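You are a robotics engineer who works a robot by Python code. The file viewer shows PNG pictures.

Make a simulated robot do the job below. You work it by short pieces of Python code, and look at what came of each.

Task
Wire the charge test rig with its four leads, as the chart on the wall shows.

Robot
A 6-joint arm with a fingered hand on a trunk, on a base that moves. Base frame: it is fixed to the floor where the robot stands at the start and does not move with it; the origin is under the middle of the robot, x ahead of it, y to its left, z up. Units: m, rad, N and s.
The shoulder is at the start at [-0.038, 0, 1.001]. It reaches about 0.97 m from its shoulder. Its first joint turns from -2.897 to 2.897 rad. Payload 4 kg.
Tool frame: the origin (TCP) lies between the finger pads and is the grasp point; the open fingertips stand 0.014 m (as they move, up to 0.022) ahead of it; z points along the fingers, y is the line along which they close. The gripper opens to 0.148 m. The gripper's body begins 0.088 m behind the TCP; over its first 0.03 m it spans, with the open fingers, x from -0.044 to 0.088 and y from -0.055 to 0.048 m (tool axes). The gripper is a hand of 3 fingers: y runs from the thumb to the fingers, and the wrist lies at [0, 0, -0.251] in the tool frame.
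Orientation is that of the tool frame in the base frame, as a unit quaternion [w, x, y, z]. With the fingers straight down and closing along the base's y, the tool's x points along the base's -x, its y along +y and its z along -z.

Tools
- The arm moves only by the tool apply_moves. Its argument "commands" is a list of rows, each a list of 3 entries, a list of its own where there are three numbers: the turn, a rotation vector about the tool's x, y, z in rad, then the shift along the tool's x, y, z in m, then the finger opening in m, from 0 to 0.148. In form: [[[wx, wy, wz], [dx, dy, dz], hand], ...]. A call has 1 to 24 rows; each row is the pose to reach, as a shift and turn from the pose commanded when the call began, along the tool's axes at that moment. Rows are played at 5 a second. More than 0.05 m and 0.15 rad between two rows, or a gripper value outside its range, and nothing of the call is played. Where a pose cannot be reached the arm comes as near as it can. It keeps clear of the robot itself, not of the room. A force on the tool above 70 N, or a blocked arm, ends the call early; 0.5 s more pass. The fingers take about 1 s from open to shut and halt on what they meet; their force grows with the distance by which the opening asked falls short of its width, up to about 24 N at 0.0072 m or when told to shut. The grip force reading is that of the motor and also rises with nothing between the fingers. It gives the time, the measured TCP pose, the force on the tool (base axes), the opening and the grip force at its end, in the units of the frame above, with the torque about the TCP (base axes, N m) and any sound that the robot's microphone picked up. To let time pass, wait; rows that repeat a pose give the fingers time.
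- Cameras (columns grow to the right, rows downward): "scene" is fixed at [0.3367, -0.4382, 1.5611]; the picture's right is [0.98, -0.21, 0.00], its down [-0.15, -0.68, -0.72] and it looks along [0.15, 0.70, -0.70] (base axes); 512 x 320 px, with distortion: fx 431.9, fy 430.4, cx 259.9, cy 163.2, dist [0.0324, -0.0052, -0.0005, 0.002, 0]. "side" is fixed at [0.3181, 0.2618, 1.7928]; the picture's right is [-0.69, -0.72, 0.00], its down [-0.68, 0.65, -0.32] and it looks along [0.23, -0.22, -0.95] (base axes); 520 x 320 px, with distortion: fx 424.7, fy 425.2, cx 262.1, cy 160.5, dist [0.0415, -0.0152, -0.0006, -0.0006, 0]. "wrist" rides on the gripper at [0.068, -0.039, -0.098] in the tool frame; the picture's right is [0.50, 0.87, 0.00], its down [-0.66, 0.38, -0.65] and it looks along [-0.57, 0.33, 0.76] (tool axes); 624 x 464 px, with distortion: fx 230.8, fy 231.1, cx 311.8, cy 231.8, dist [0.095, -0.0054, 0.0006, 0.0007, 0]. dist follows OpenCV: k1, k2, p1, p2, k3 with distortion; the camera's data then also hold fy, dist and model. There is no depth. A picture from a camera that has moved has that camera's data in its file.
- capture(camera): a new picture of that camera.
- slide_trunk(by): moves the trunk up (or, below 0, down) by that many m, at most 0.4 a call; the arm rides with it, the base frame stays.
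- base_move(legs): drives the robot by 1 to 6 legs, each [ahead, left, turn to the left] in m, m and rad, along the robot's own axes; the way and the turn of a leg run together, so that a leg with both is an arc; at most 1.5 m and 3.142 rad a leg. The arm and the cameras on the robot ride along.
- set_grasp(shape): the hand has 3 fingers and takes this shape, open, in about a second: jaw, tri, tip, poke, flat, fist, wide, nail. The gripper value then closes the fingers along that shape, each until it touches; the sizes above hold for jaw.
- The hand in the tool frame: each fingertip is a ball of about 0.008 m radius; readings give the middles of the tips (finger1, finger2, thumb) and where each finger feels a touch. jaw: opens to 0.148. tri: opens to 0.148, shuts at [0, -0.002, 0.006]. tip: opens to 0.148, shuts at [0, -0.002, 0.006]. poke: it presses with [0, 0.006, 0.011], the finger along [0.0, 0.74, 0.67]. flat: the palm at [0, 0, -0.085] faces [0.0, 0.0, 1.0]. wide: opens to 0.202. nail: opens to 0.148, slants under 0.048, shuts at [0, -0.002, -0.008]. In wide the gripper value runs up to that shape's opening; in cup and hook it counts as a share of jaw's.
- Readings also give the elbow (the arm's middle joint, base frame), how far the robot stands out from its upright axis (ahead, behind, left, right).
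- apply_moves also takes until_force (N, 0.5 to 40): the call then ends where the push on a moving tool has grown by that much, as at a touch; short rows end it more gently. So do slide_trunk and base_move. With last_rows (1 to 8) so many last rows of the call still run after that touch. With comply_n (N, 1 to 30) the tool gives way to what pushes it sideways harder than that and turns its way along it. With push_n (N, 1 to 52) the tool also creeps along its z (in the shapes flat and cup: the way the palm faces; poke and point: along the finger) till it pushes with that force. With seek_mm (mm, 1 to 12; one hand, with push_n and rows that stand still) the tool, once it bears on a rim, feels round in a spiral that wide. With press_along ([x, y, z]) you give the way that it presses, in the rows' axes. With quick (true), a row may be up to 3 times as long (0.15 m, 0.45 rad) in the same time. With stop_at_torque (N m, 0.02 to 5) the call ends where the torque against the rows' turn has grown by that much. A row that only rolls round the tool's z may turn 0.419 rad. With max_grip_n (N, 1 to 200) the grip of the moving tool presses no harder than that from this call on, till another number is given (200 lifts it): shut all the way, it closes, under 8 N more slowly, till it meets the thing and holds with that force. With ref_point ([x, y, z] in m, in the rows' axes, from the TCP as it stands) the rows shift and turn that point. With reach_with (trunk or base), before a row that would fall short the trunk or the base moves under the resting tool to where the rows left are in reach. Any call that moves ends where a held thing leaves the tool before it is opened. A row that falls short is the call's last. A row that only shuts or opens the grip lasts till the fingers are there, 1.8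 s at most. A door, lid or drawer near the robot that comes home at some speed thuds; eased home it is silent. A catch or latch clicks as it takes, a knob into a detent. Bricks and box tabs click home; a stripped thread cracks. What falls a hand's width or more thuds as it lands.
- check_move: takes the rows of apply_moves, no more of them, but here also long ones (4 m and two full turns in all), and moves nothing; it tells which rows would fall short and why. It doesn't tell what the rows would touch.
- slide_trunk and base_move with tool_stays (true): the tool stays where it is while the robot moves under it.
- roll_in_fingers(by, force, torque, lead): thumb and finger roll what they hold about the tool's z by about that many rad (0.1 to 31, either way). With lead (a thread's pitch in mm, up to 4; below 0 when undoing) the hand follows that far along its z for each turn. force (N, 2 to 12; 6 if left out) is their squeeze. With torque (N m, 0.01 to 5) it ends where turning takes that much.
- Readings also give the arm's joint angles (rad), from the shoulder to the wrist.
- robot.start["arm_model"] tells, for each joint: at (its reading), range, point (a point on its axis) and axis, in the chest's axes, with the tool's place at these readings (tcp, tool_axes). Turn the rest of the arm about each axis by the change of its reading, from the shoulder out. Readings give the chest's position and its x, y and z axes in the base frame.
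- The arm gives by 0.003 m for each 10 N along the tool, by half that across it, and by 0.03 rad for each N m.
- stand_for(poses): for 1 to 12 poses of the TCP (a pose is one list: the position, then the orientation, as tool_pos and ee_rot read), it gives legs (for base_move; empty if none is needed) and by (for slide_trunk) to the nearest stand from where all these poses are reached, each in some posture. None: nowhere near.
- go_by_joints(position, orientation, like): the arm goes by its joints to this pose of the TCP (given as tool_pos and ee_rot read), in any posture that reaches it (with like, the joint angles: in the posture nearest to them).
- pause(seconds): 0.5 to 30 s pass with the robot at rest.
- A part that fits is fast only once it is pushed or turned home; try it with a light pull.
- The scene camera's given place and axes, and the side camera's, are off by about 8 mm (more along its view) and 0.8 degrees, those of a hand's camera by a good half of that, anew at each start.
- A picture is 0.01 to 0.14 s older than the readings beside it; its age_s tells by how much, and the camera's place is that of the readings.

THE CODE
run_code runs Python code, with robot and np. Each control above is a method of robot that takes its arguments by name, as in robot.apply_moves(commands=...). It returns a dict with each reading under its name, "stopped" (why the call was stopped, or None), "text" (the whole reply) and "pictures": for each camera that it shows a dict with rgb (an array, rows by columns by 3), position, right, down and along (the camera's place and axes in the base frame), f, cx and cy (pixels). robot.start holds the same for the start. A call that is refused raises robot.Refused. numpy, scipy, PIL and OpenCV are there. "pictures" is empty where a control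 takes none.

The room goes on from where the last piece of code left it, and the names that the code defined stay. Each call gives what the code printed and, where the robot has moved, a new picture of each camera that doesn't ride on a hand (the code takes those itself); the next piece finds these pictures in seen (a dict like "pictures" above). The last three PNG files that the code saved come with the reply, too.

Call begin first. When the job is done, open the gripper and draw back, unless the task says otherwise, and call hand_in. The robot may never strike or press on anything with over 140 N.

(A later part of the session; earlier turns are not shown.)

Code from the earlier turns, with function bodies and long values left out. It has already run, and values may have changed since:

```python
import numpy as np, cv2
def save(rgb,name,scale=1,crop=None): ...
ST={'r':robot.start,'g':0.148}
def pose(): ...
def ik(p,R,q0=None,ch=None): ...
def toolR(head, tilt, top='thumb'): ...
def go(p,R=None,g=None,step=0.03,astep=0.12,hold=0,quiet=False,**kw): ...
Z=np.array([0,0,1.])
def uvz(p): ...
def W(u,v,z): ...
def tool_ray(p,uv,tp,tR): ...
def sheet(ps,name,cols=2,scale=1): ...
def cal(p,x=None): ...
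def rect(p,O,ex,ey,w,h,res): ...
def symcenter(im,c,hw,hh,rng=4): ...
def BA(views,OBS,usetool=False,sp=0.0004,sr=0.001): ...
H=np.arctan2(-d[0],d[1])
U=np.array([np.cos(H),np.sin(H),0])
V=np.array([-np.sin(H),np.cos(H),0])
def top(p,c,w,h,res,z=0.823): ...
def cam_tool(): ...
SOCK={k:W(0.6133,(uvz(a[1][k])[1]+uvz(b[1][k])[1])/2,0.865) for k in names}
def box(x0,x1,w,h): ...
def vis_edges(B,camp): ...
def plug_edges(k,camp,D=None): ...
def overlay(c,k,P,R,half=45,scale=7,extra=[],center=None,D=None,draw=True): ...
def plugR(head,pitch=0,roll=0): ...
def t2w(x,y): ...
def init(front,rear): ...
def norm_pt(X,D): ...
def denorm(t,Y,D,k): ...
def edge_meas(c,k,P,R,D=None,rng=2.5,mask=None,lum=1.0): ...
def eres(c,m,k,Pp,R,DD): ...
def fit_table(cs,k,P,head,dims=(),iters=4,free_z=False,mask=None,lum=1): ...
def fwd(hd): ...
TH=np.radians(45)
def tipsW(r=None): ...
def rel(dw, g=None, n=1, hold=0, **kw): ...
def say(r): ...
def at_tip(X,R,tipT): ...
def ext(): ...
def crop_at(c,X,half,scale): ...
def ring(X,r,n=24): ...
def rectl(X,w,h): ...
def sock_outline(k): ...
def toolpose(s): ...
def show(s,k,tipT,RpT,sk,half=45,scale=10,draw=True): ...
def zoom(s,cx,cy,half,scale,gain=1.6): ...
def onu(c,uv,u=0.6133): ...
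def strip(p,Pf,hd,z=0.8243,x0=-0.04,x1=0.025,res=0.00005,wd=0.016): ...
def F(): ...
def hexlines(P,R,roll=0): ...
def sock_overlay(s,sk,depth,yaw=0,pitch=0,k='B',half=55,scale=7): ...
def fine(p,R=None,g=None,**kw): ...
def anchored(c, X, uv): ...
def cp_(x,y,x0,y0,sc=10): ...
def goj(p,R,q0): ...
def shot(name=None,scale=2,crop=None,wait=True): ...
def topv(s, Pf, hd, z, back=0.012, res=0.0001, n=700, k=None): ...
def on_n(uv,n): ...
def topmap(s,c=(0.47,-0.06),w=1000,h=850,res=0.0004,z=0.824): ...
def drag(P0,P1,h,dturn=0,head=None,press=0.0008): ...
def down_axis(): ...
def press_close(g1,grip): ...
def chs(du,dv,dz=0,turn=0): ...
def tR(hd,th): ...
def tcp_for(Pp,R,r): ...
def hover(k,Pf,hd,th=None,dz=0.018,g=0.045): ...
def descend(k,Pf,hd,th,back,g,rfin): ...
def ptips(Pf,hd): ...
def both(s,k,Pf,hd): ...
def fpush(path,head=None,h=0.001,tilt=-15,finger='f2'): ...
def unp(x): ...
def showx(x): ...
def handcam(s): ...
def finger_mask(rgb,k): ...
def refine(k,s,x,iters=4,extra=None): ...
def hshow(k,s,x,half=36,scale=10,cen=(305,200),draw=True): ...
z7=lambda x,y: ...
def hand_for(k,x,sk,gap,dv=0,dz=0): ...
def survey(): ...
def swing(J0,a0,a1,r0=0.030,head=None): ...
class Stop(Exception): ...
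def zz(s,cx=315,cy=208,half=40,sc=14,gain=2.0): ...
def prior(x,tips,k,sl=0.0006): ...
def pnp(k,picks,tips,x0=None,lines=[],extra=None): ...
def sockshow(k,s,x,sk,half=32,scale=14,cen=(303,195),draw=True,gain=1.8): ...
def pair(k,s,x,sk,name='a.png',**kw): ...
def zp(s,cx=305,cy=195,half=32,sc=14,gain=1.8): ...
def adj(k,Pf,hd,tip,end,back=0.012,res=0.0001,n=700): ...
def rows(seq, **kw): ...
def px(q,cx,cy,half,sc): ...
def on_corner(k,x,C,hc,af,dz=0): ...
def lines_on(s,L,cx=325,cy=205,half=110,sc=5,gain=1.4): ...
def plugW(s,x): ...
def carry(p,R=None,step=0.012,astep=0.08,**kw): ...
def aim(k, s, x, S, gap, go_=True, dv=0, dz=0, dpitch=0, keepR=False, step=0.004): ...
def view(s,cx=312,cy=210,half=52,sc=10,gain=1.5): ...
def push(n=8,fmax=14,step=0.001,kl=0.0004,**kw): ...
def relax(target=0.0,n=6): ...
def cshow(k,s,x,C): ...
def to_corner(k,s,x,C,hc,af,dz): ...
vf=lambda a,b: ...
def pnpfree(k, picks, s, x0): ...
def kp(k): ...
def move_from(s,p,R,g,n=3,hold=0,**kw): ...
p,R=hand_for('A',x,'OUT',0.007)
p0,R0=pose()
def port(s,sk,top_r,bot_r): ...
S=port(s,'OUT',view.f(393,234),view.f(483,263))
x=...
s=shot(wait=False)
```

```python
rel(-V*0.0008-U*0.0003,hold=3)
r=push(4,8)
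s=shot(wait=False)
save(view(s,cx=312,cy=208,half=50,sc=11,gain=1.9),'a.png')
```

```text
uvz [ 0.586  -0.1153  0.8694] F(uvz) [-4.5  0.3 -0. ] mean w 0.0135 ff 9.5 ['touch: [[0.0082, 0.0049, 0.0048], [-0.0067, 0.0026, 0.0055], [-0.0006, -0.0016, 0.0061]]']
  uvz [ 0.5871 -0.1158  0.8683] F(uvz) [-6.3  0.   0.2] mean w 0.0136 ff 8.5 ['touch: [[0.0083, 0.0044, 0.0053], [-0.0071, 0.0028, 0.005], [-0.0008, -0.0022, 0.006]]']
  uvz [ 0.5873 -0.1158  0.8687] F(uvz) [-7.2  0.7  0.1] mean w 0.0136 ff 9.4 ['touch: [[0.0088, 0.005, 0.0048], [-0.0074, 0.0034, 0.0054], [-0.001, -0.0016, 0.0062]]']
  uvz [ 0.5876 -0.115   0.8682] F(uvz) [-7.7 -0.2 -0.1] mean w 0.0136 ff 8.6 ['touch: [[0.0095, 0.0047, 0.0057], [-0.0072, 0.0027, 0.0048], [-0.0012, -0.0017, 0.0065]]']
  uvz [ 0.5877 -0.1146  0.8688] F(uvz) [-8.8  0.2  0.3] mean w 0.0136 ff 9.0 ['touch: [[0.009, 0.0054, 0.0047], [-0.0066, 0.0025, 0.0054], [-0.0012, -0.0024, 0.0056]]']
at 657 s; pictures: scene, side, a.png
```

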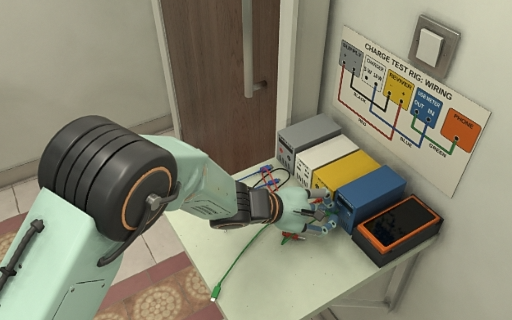

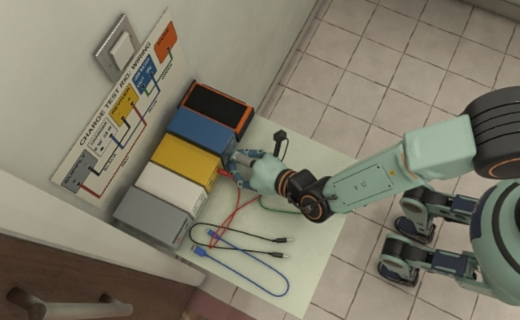

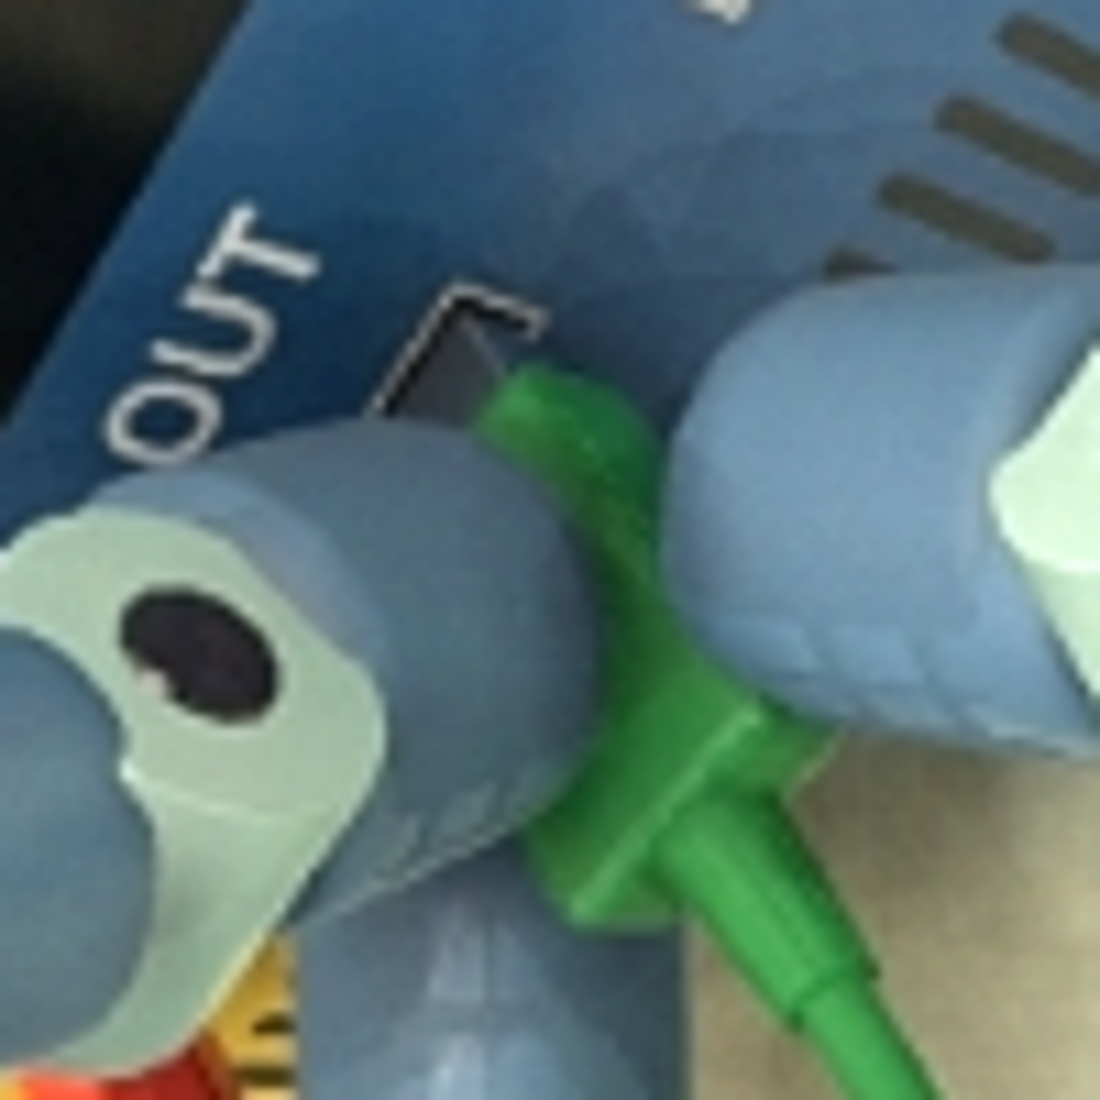

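```python
rows([(Z*0,0.005)]*2,max_grip_n=12)
r=push(5,13)
s=shot(wait=False)
save(view(s,cx=312,cy=208,half=50,sc=11,gain=1.9),'a.png')
```

```text
uvz [ 0.5879 -0.1145  0.8688] F(uvz) [-8.5 -0.2  0. ] mean w 0.0136 ff 12.2 ['touch: [[0.0083, 0.0059, 0.0053], [-0.0067, 0.0033, 0.0048], [-0.001, -0.0006, 0.0053]]']
   tips [[14.6, 6.1, 5.0], [-13.3, 2.8, 4.1], [-0.5, -6.4, 2.2]]
  uvz [ 0.5901 -0.1148  0.8686] F(uvz) [-9.7 -0.1 -0.1] mean w 0.0136 ff 12.0 ['touch: [[0.0084, 0.0056, 0.0051], [-0.0072, 0.0035, 0.0048], [-0.0005, -0.0008, 0.0052]]']
  uvz [ 0.5904 -0.1148  0.8687] F(uvz) [-10.6  -0.2  -0.2] mean w 0.0136 ff 12.2 ['touch: [[0.0085, 0.0064, 0.0047], [-0.0067, 0.0033, 0.0051], [-0.0013, -0.0005, 0.0057]]']
  uvz [ 0.5902 -0.116   0.8682] F(uvz) [-11.4  -0.    0. ] mean w 0.0136 ff 12.1 ['touch: [[0.0087, 0.006, 0.0047], [-0.007, 0.0032, 0.0047], [-0.0018, -0.0004, 0.0056]]']
  uvz [ 0.5908 -0.1162  0.8687] F(uvz) [-11.2   0.3   1.7] mean w 0.0136 ff 11.8 ['touch: [[0.0091, 0.0057, 0.0054], [-0.0071, 0.0027, 0.0048], [-0.0002, -0.0012, 0.0046]]']
  uvz [ 0.5918 -0.115   0.87  ] F(uvz) [-11.4  -0.2   0.8] mean w 0.0136 ff 11.5 ['touch: [[0.0089, 0.0063, 0.0056], [-0.0073, 0.0032, 0.0046], [-0.0014, -0.0012, 0.0046]]']
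at 662 s; pictures: scene, side, a.png
```

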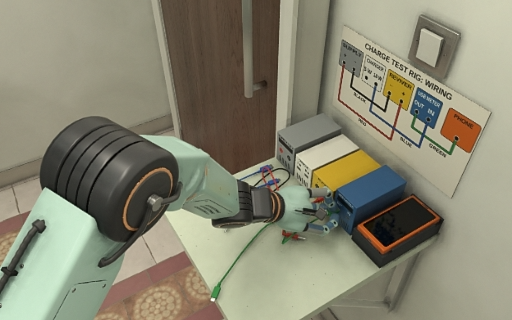

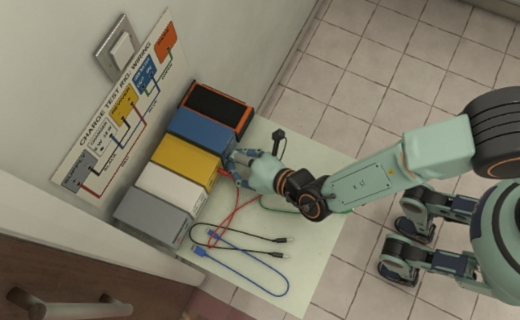

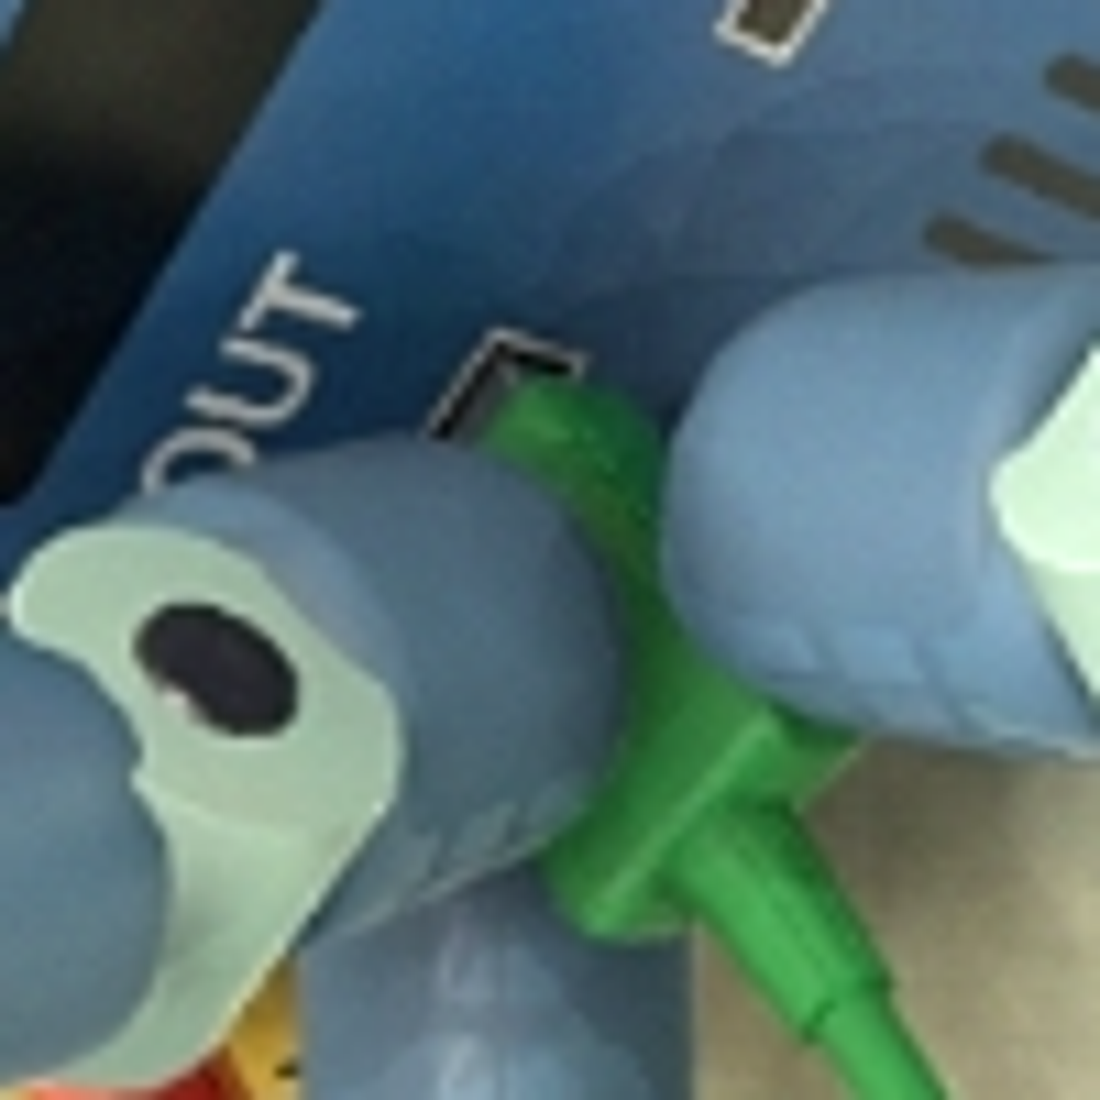

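```python
r=push(6,16)
s=shot(wait=False)
save(view(s,cx=312,cy=208,half=50,sc=11,gain=1.9),'a.png')
```

```text
uvz [ 0.592  -0.1149  0.8703] F(uvz) [-11.9  -0.2   1. ] mean w 0.0136 ff 12.0 ['touch: [[0.0088, 0.0055, 0.0052], [-0.0071, 0.0028, 0.0049], [-0.0006, -0.0004, 0.0052]]']
  uvz [ 0.5933 -0.1142  0.8705] F(uvz) [-12.9  -0.4   0.6] mean w 0.0136 ff 12.0 ['touch: [[0.0084, 0.0064, 0.0052], [-0.0075, 0.0037, 0.0048], [-0.0008, -0.0009, 0.0054]]']
  uvz [ 0.5947 -0.1149  0.8698] F(uvz) [-13.1  -0.7   0.5] mean w 0.0136 ff 11.9 ['touch: [[0.0092, 0.0064, 0.0057], [-0.007, 0.0041, 0.0052], [-0.001, 0.0001, 0.0049]]', 'heard: snap']
at 665 s; pictures: scene, side, a.png
```

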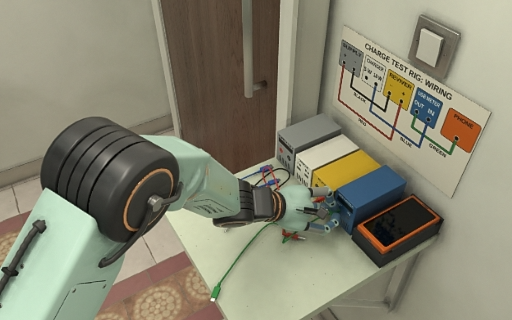

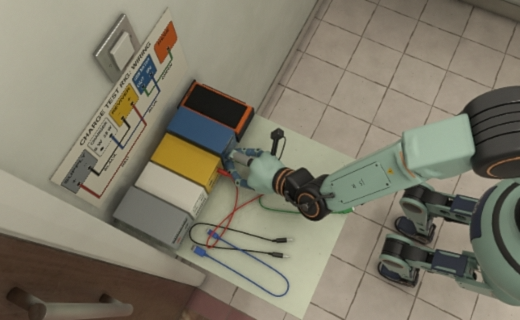

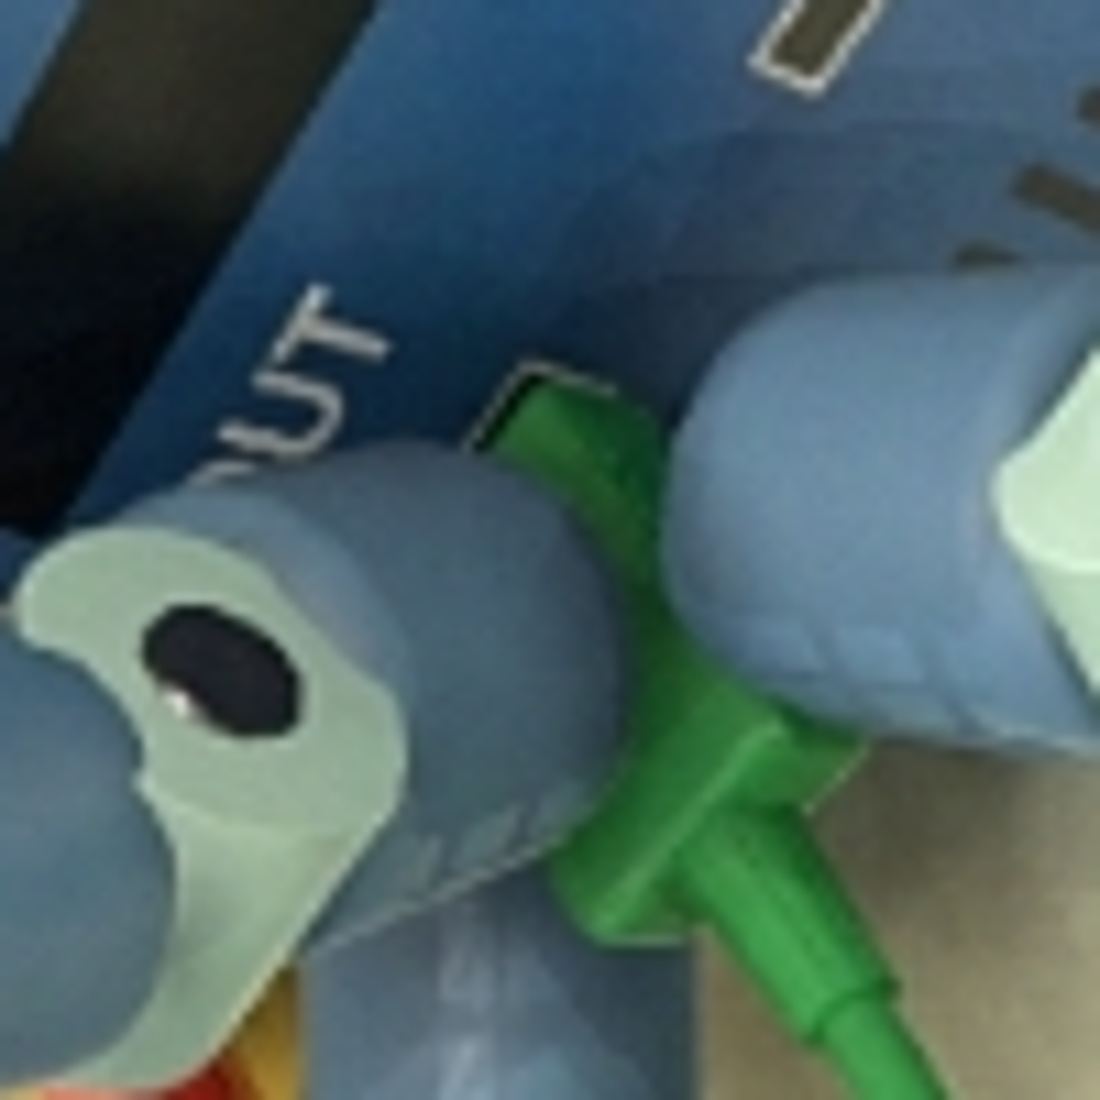

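```python
r=push(4,16)
s1=shot(wait=False)
relax(2.0,n=8);relax(0.0)
rel(-U*0.0005,g=0.024,hold=2)
rel(-U*0.02+Z*0.008,n=3,hold=1)
s=shot('b.png');sheet([view(s1,sc=8,gain=1.9),view(s,cx=300,cy=190,sc=8,gain=1.9)],'a.png')
```

```text
uvz [ 0.595  -0.1154  0.8698] F(uvz) [-13.4   0.3   0.4] mean w 0.0136 ff 11.8 ['touch: [[0.0092, 0.0058, 0.005], [-0.0069, 0.0035, 0.0057], [-0.0009, -0.0002, 0.0049]]']
  uvz [ 0.5957 -0.1147  0.8693] F(uvz) [-15.7  -0.7   0.2] mean w 0.0136 ff 11.9 ['touch: [[0.0089, 0.0064, 0.0052], [-0.007, 0.0045, 0.0051], [-0.0016, 0.0, 0.0039]]']
  uvz [ 0.5961 -0.1148  0.8695] F(uvz) [-17.5  -0.5   1. ] mean w 0.0136 ff 12.0 ['touch: [[0.009, 0.0063, 0.0046], [-0.007, 0.0039, 0.0051], [-0.0007, 0.0005, 0.004]]']
  uvz [ 0.5959 -0.1148  0.8696] F(uvz) [-13.9  -0.1   0.1] mean w 0.0135 ff 11.6 ['touch: [[0.0087, 0.0062, 0.0053], [-0.0066, 0.0042, 0.0043], [-0.0011, 0.0007, 0.0039]]']
  uvz [ 0.5955 -0.115   0.8695] F(uvz) [-10.2   0.7  -0.2] mean w 0.0132 ff 12.2 ['touch: [[0.009, 0.0055, 0.0048], [-0.0068, 0.0039, 0.0046], [-0.0015, 0.0002, 0.0031]]']
  uvz [ 0.5939 -0.1149  0.8702] F(uvz) [-6.7 -0.6  0.1] mean w 0.0131 ff 12.0 ['touch: [[0.0093, 0.0052, 0.0053], [-0.007, 0.0038, 0.0047], [-0.0011, 0.0001, 0.0045]]']
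  uvz [ 0.5933 -0.1152  0.8699] F(uvz) [-3.1  0.2 -0.1] mean w 0.013 ff 11.6 ['touch: [[0.0089, 0.0048, 0.0052], [-0.0079, 0.0033, 0.0045], [-0.002, -0.0008, 0.005]]']
  uvz [ 0.5932 -0.1164  0.8689] F(uvz) [0.1 0.7 0.2] mean w 0.0125 ff 12.1 ['touch: [[0.0083, 0.0043, 0.0042], [-0.0068, 0.0026, 0.0051], [-0.001, -0.0005, 0.0045]]']
  uvz [ 0.593  -0.1161  0.8688] F(uvz) [1.6 0.  0.5] mean w 0.0122 ff 12.2 ['touch: [[0.0094, 0.0043, 0.0049], [-0.0063, 0.0031, 0.0046], [-0.0016, -0.001, 0.0047]]']
  uvz [ 0.5929 -0.1161  0.8688] F(uvz) [ 1.8 -0.5  0.4] mean w 0.0122 ff 12.4 ['touch: [[0.009, 0.0041, 0.0047], [-0.0071, 0.003, 0.0046], [-0.001, -0.0012, 0.0048]]']
  uvz [ 0.5933 -0.1161  0.8694] F(uvz) [-1.2  1.  -0.3] mean w 0.0122 ff 12.1 ['touch: [[0.0088, 0.0038, 0.0053], [-0.0071, 0.0026, 0.0049], [-0.0014, -0.0016, 0.0051]]']
  uvz [ 0.5932 -0.1161  0.8694] F(uvz) [-1.1  0.6  0.3] mean w 0.0122 ff 12.1 ['touch: [[0.0092, 0.0041, 0.0045], [-0.0077, 0.0023, 0.0051], [-0.0012, -0.0011, 0.0052]]']
  uvz [ 0.5929 -0.1159  0.8694] F(uvz) [ 1.4 -0.4 -0.2] mean w 0.0122 ff 11.8 ['touch: [[0.0088, 0.0034, 0.005], [-0.0063, 0.0034, 0.0054], [-0.0006, -0.0008, 0.0052]]']
  uvz [ 0.5931 -0.1158  0.8693] F(uvz) [ 0.6 -0.6  0.2] mean w 0.0122 ff 12.0 ['touch: [[0.0089, 0.004, 0.0046], [-0.0073, 0.0032, 0.0043], [-0.0009, -0.0015, 0.0052]]']
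  uvz [ 0.5911 -0.1149  0.8705] F(uvz) [-3.9 -1.5 -0.7] mean w 0.0239 ff 0.1 ['touch: [-, -, [-0.005, -0.019, 0.0142]]']
  uvz [ 0.5738 -0.1154  0.8792] F(uvz) [0.1 1.  0.6]  w 0.0244 ff 0.0 []
at 681 s; pictures: scene, side, b.png, a.png
```

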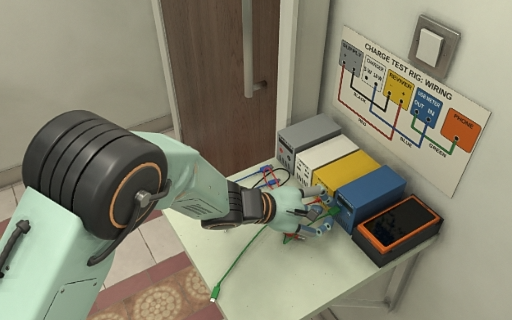

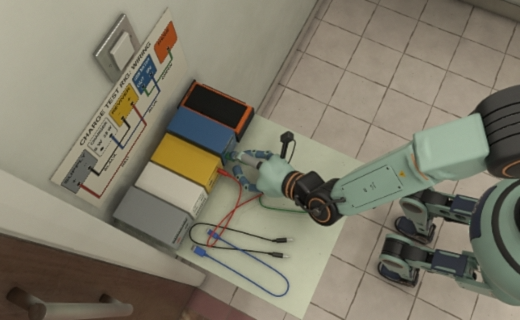

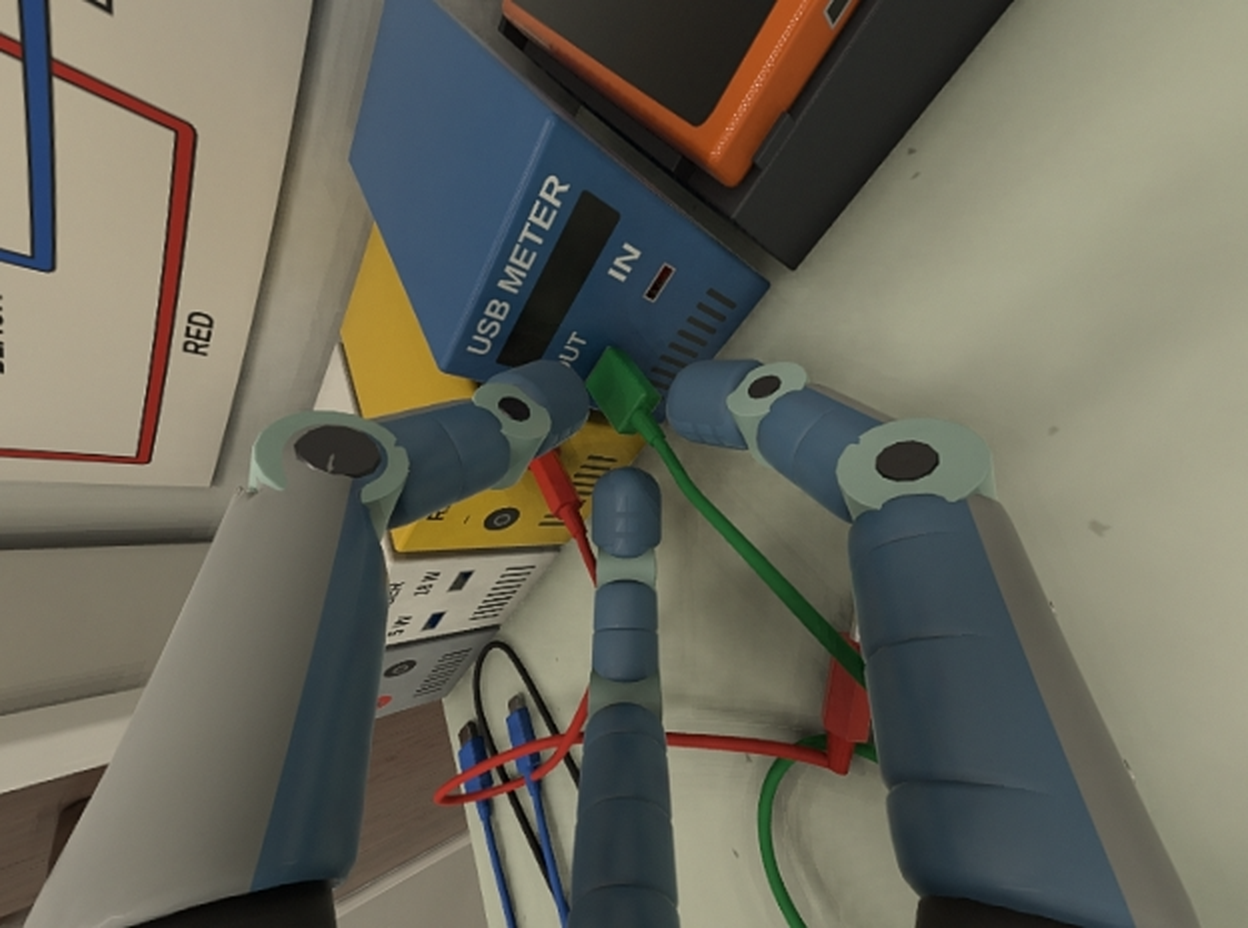

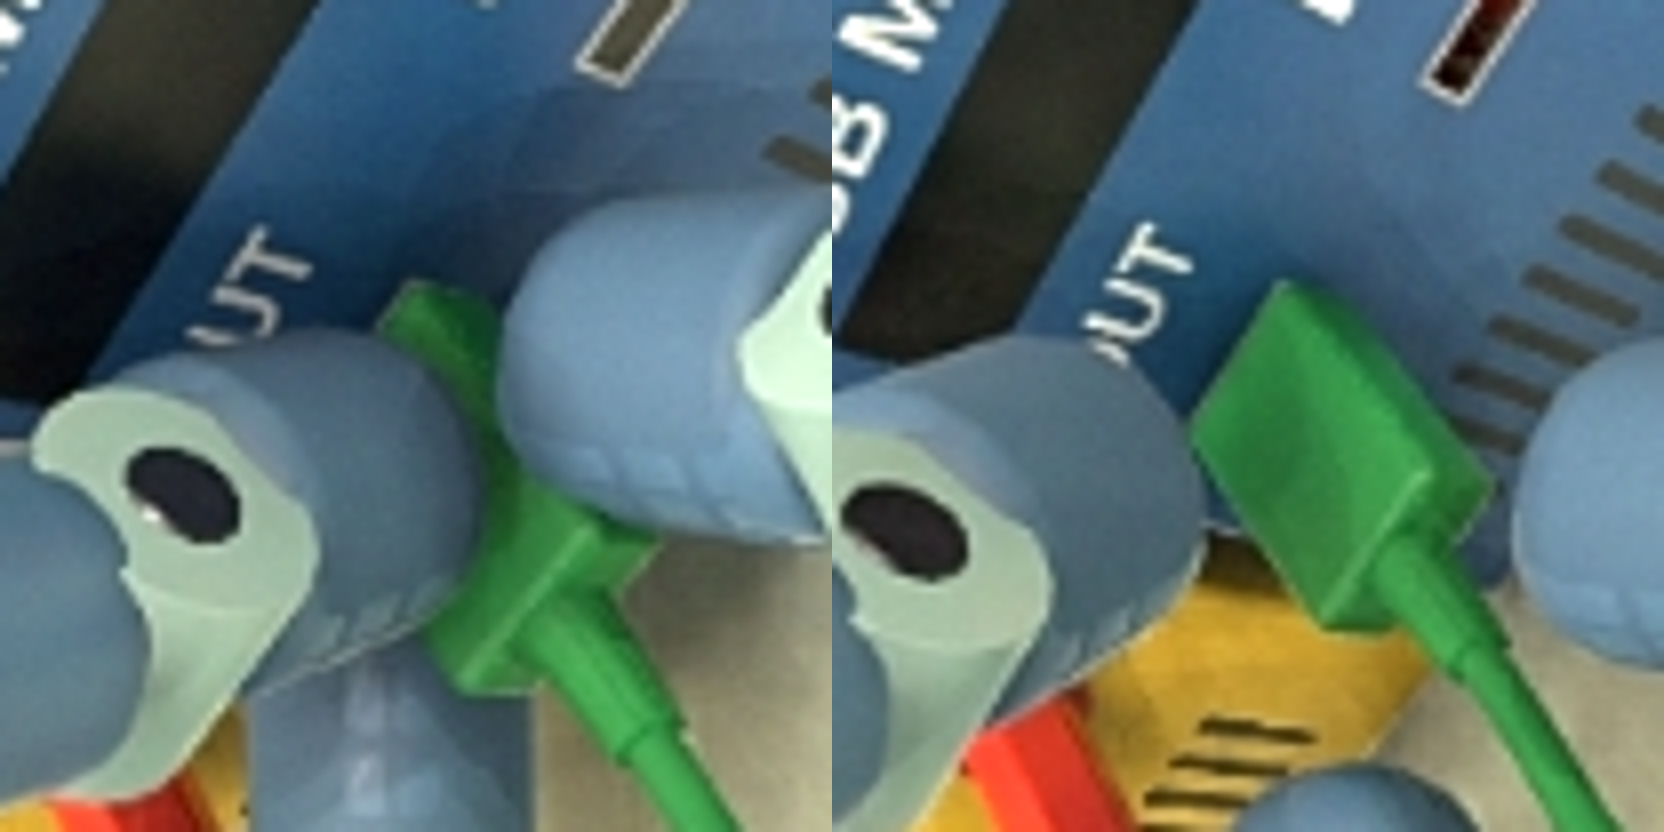

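```python
def leave():
    rel(Z*0.03-U*0.01,n=3)
    p0,R0=pose();go(p0+Z*0.04-U*0.03,tR(H,np.radians(40)),quiet=True)
leave()
sv=survey()
```

```text
uvz [ 0.5614 -0.1156  0.9086] F(uvz) [-0.5 -0.2  0.1]  w 0.0239 ff 0.2 []
at 689 s; pictures: scene, side, a.png
```

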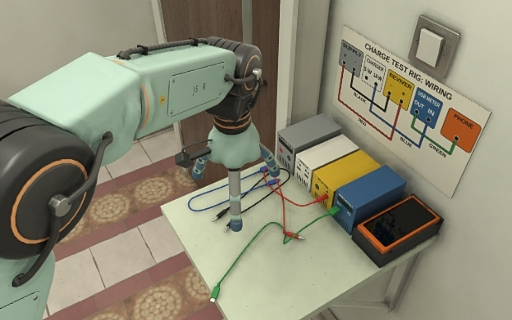

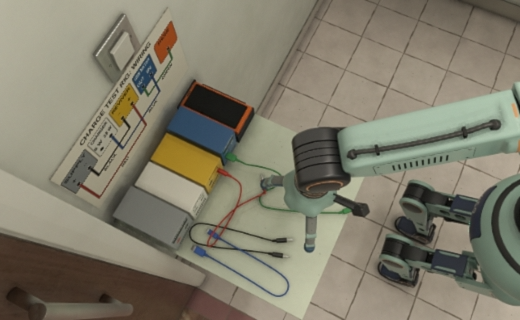

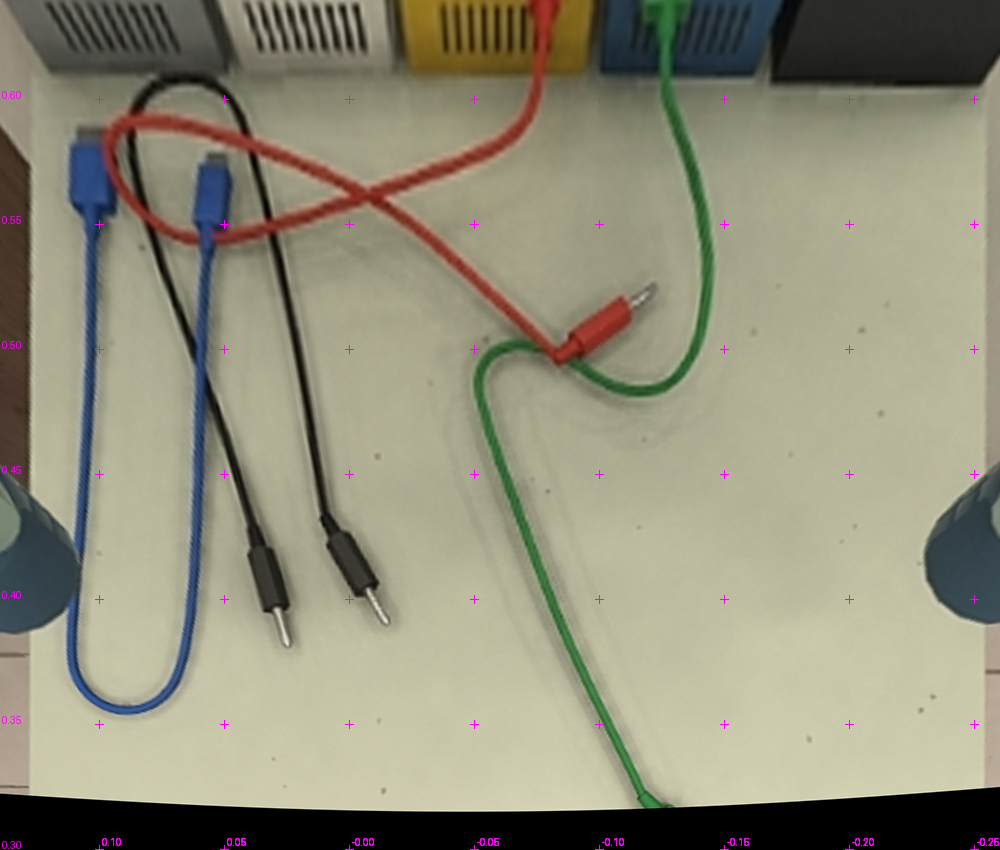

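```python
go(W(0.34,-0.12,0.97),toolR(H,0,'f2'),quiet=True);sv=shot();save(topmap(sv,c=(0.36,-0.13),w=800,h=700,res=0.0003),'a.png');print(ST['r']['joint angles'])
```

```text
[-0.461, 0.103, 0.0, 1.829, -0.093, 1.042, -0.541]
at 690 s; pictures: scene, side, a.png
```

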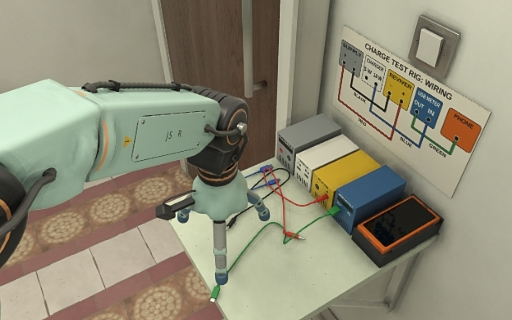

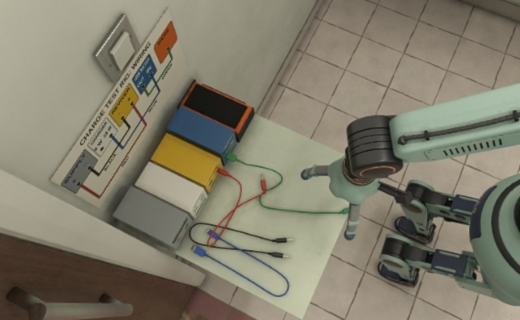

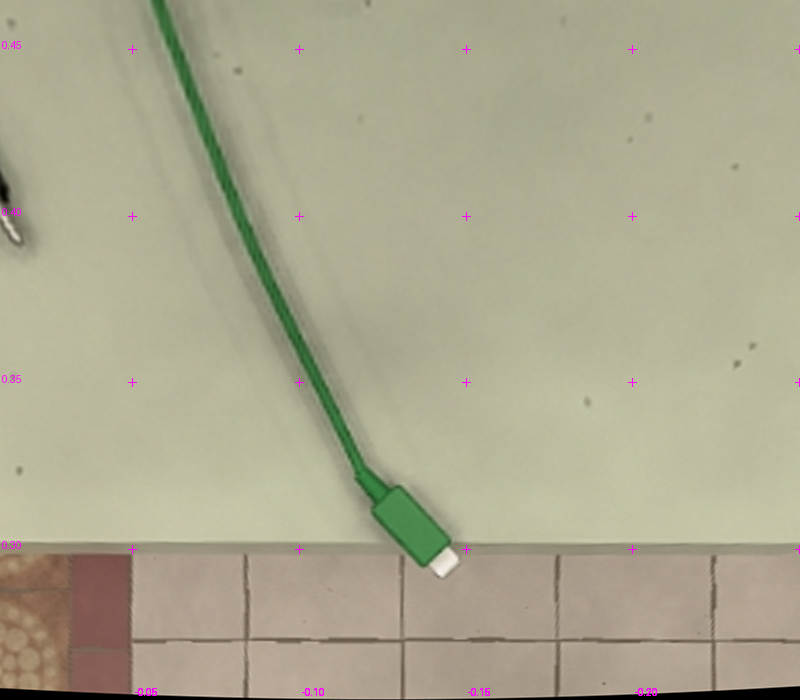

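```python
def survey(c=(0.47,-0.06)):
    p,R=pose()
    if p[2]<0.93: go(p+Z*(0.94-p[2])-U*max(0,p@U-0.53),quiet=True)
    go(W(0.43,-0.08,0.97),tR(H-np.radians(60),np.radians(10)),g=0.148,quiet=True)
    go(W(0.39,-0.06,1.0),toolR(H,0,'f2'),quiet=True);sv=shot();save(topmap(sv,c=c),'a.png');return sv
fpush([(0.291,-0.122),(0.295,-0.134),(0.305,-0.143),(0.325,-0.152),(0.355,-0.166),(0.385,-0.178)],head=H-np.radians(170),finger='thumb')
p0,R0=pose();go(p0+Z*0.06,quiet=True)
go(W(0.39,-0.06,1.0),toolR(H,0,'f2'),quiet=True);sv=shot();save(topmap(sv),'a.png')
```

```text
(array([-0.4787,  0.2236,  0.    ,  2.0788, -0.3847,  0.4444,  0.6207]), 2.219805266446703e-13)
  uvz [ 0.3676 -0.1093  0.8567] F(uvz) [0.9 0.3 0. ]  w 0.1472 ff 0.0 []
  uvz [ 0.3709 -0.1195  0.8567] F(uvz) [-0.4 -0.3  0. ]  w 0.1472 ff 0.1 []
  uvz [ 0.3814 -0.1291  0.8566] F(uvz) [-0.5  0.7  0. ]  w 0.1472 ff 0.1 []
  uvz [ 0.4023 -0.1382  0.8588] F(uvz) [ 0.   0.1 -0.4]  w 0.1472 ff 0.1 []
  uvz [ 0.4306 -0.1516  0.8576] F(uvz) [0.4 0.4 0.2]  w 0.1472 ff 0.0 []
  uvz [ 0.4604 -0.1636  0.8574] F(uvz) [-0.5  0.5  0.8]  w 0.1472 ff 0.0 []
  uvz [ 0.4616 -0.1647  0.8966] F(uvz) [-0.4 -0.6 -0.6]  w 0.1472 ff 0.0 []
at 708 s; pictures: scene, side, a.png
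```

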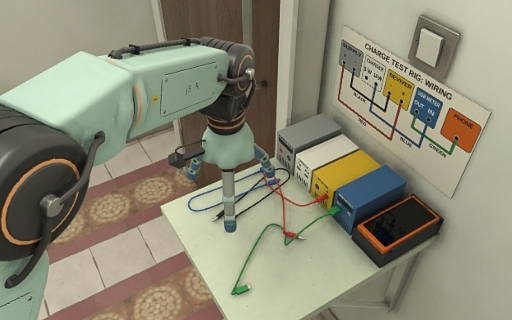

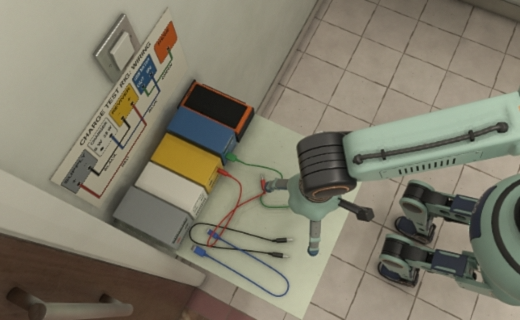

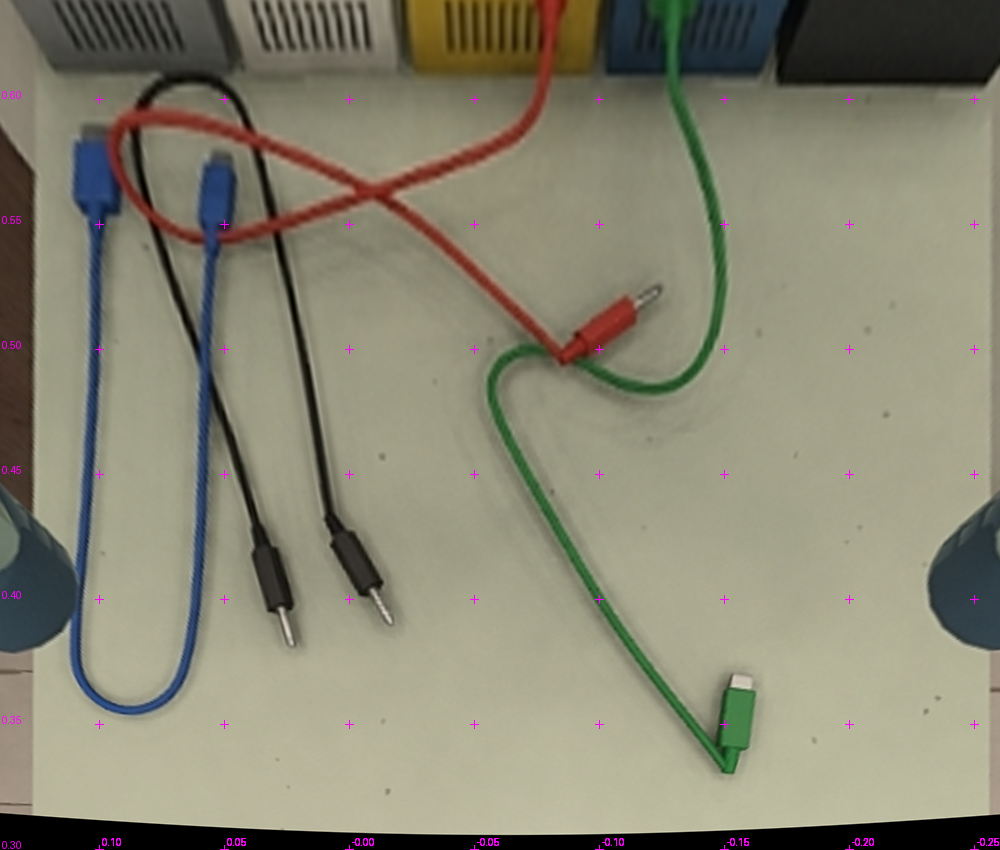

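```python
J0=np.array([0.331,-0.152])
arc=[tuple(J0+0.033*np.array([np.cos(np.radians(a_)),np.sin(np.radians(a_))])) for a_ in (19,0,-18,-36)]
fpush(arc,head=H-np.radians(150),finger='thumb')
p0,R0=pose();go(p0+Z*0.06,quiet=True)
go(W(0.39,-0.12,1.0),toolR(H,0,'f2'),quiet=True);sv=shot();save(topmap(sv,c=(0.40,-0.14),w=800,h=700,res=0.0003),'a.png')
```

```text
(array([-0.38  ,  0.3312,  0.    ,  1.8746, -0.0647,  0.4994, -0.1011]), 3.729530372265102e-13)
  uvz [ 0.4301 -0.1013  0.8574] F(uvz) [-0.1  0.3  0.4]  w 0.1472 ff 0.1 []
  uvz [ 0.4302 -0.1129  0.8579] F(uvz) [ 0.1 -0.4  0.7]  w 0.1472 ff 0.0 []
  uvz [ 0.4304 -0.1222  0.8572] F(uvz) [ 0.2  0.8 -0.1]  w 0.1472 ff 0.0 []
  uvz [ 0.4257 -0.1335  0.8573] F(uvz) [ 0.6  0.3 -0.3]  w 0.1472 ff 0.1 []
  uvz [ 0.4259 -0.1311  0.8977] F(uvz) [-0.4 -0.2 -0.3]  w 0.1472 ff 0.0 []
at 719 s; pictures: scene, side, a.png
```

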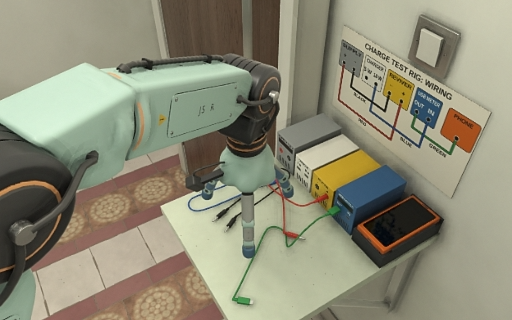

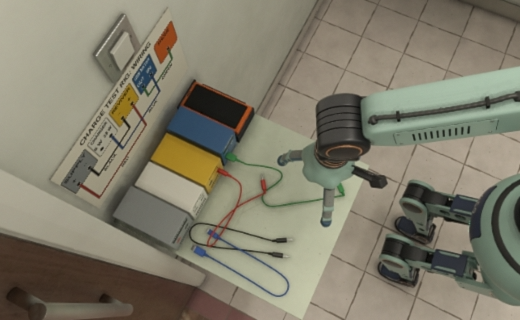

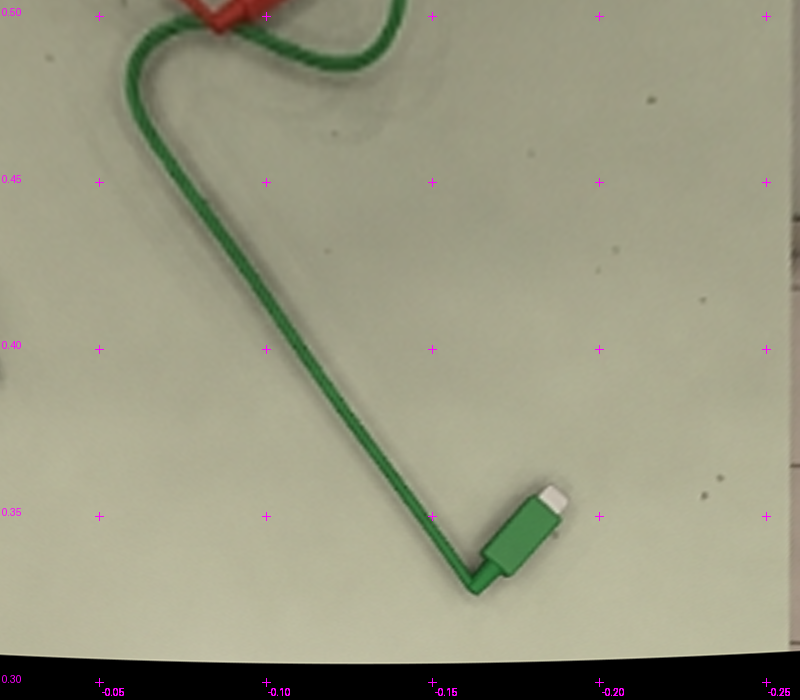

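```python
Pf=topmap.f(545,507);hd=H+np.radians(-42)
go(W(0.35,-0.15,0.95),tR(hd,np.radians(25)),g=0.06,quiet=True)
s=hover('C',Pf,hd)
Pf,hd,_=fit_table([toolpose(s)[0]],'C',Pf,hd,lum=0)
sheet(both(s,'C',Pf,hd),'a.png')
```

```text
[-0.773, 0.339, 0.0, 2.222, -1.306, 0.965, -0.56]
C uvz [ 0.3525 -0.1835  0.8233] head-H -41.8 {} n 44 med 0.18
at 725 s; pictures: scene, side, a.png
```

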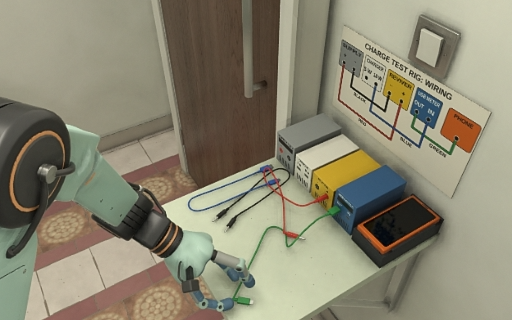

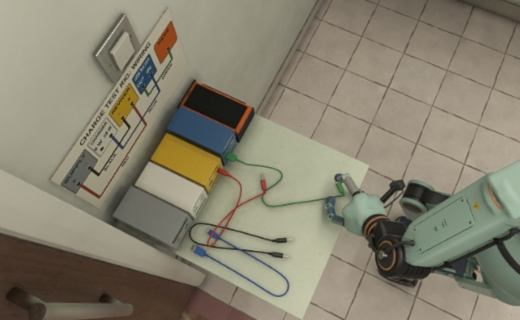

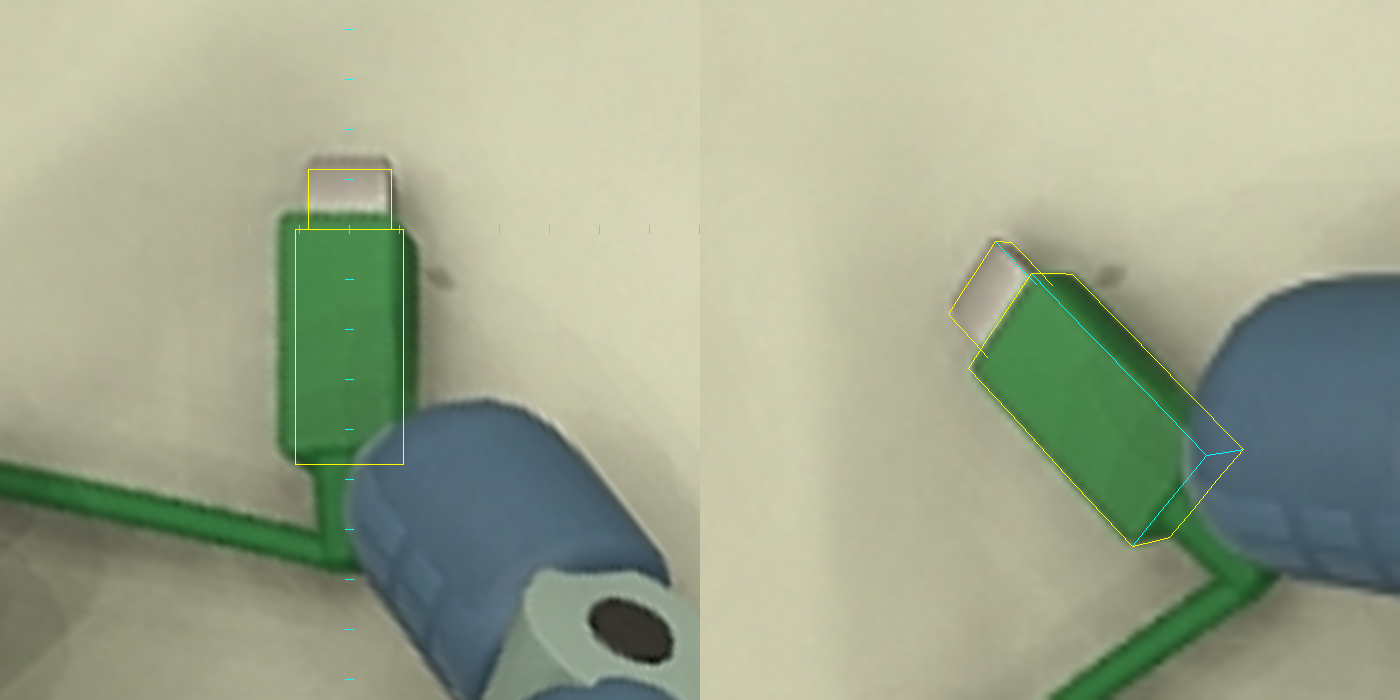

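```python
s=descend('C',Pf,hd,TH,0.016,0.020,0.012)
s0=s
rows([(-Z*0.0008,0.015),(-Z*0.0018,0.010),(-Z*0.002,0.006),(-Z*0.002,0.006)],max_grip_n=7)
ptips(Pf,hd)
s1=shot(wait=False)
rows([(Z*0.004,0.006),(Z*0.008,0.006),(Z*0.012,0.006)])
s=shot(wait=False)
sheet([view(s0,sc=8),view(s,sc=8)],'a.png')
```

```text
! ['touch: [[0.0103, 0.0109, 0.0152], -, -]', "stopped in row 10: the force on the tool changed by as much as was asked; the commanded pose now lies on the row's line, as far along as the tool got"]
  uvz [ 0.3395 -0.1731  0.8384] F(uvz) [ 0.1 -0.3  2.1] mean w 0.0197 ff 0.1 ['touch: [[0.0107, 0.012, 0.0147], [-0.0117, 0.012, 0.015], -]']
  tips in plug frame mm [[-18.0, -15.9, 8.9], [-18.0, 14.6, 8.7], [0.6, -1.1, 27.6]]
  uvz [ 0.34   -0.1733  0.839 ] F(uvz) [-0.2 -0.2  1.5]  w 0.0142 ff 7.2 ['touch: [[0.0048, 0.0025, 0.0072], [-0.0076, 0.0068, 0.0115], -]']
   tips [[8.2, 2.2, 2.8], [-11.0, 4.1, 4.0], [-1.0, -8.7, 3.5]]
  tips in plug frame mm [[-15.7, -8.9, 15.4], [-16.1, 10.3, 13.3], [-7.5, 0.2, 22.7]]
  uvz [ 0.34   -0.1735  0.8483] F(uvz) [ 0.7  0.5 -0.8]  w 0.014 ff 7.0 ['touch: [[0.0035, 0.0029, 0.007], [-0.0061, 0.0066, 0.0126], -]']
   tips [[8.2, 2.2, 2.8], [-9.5, 4.1, 3.7], [-1.0, -8.7, 3.5]]
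at 741 s; pictures: scene, side, a.png
```

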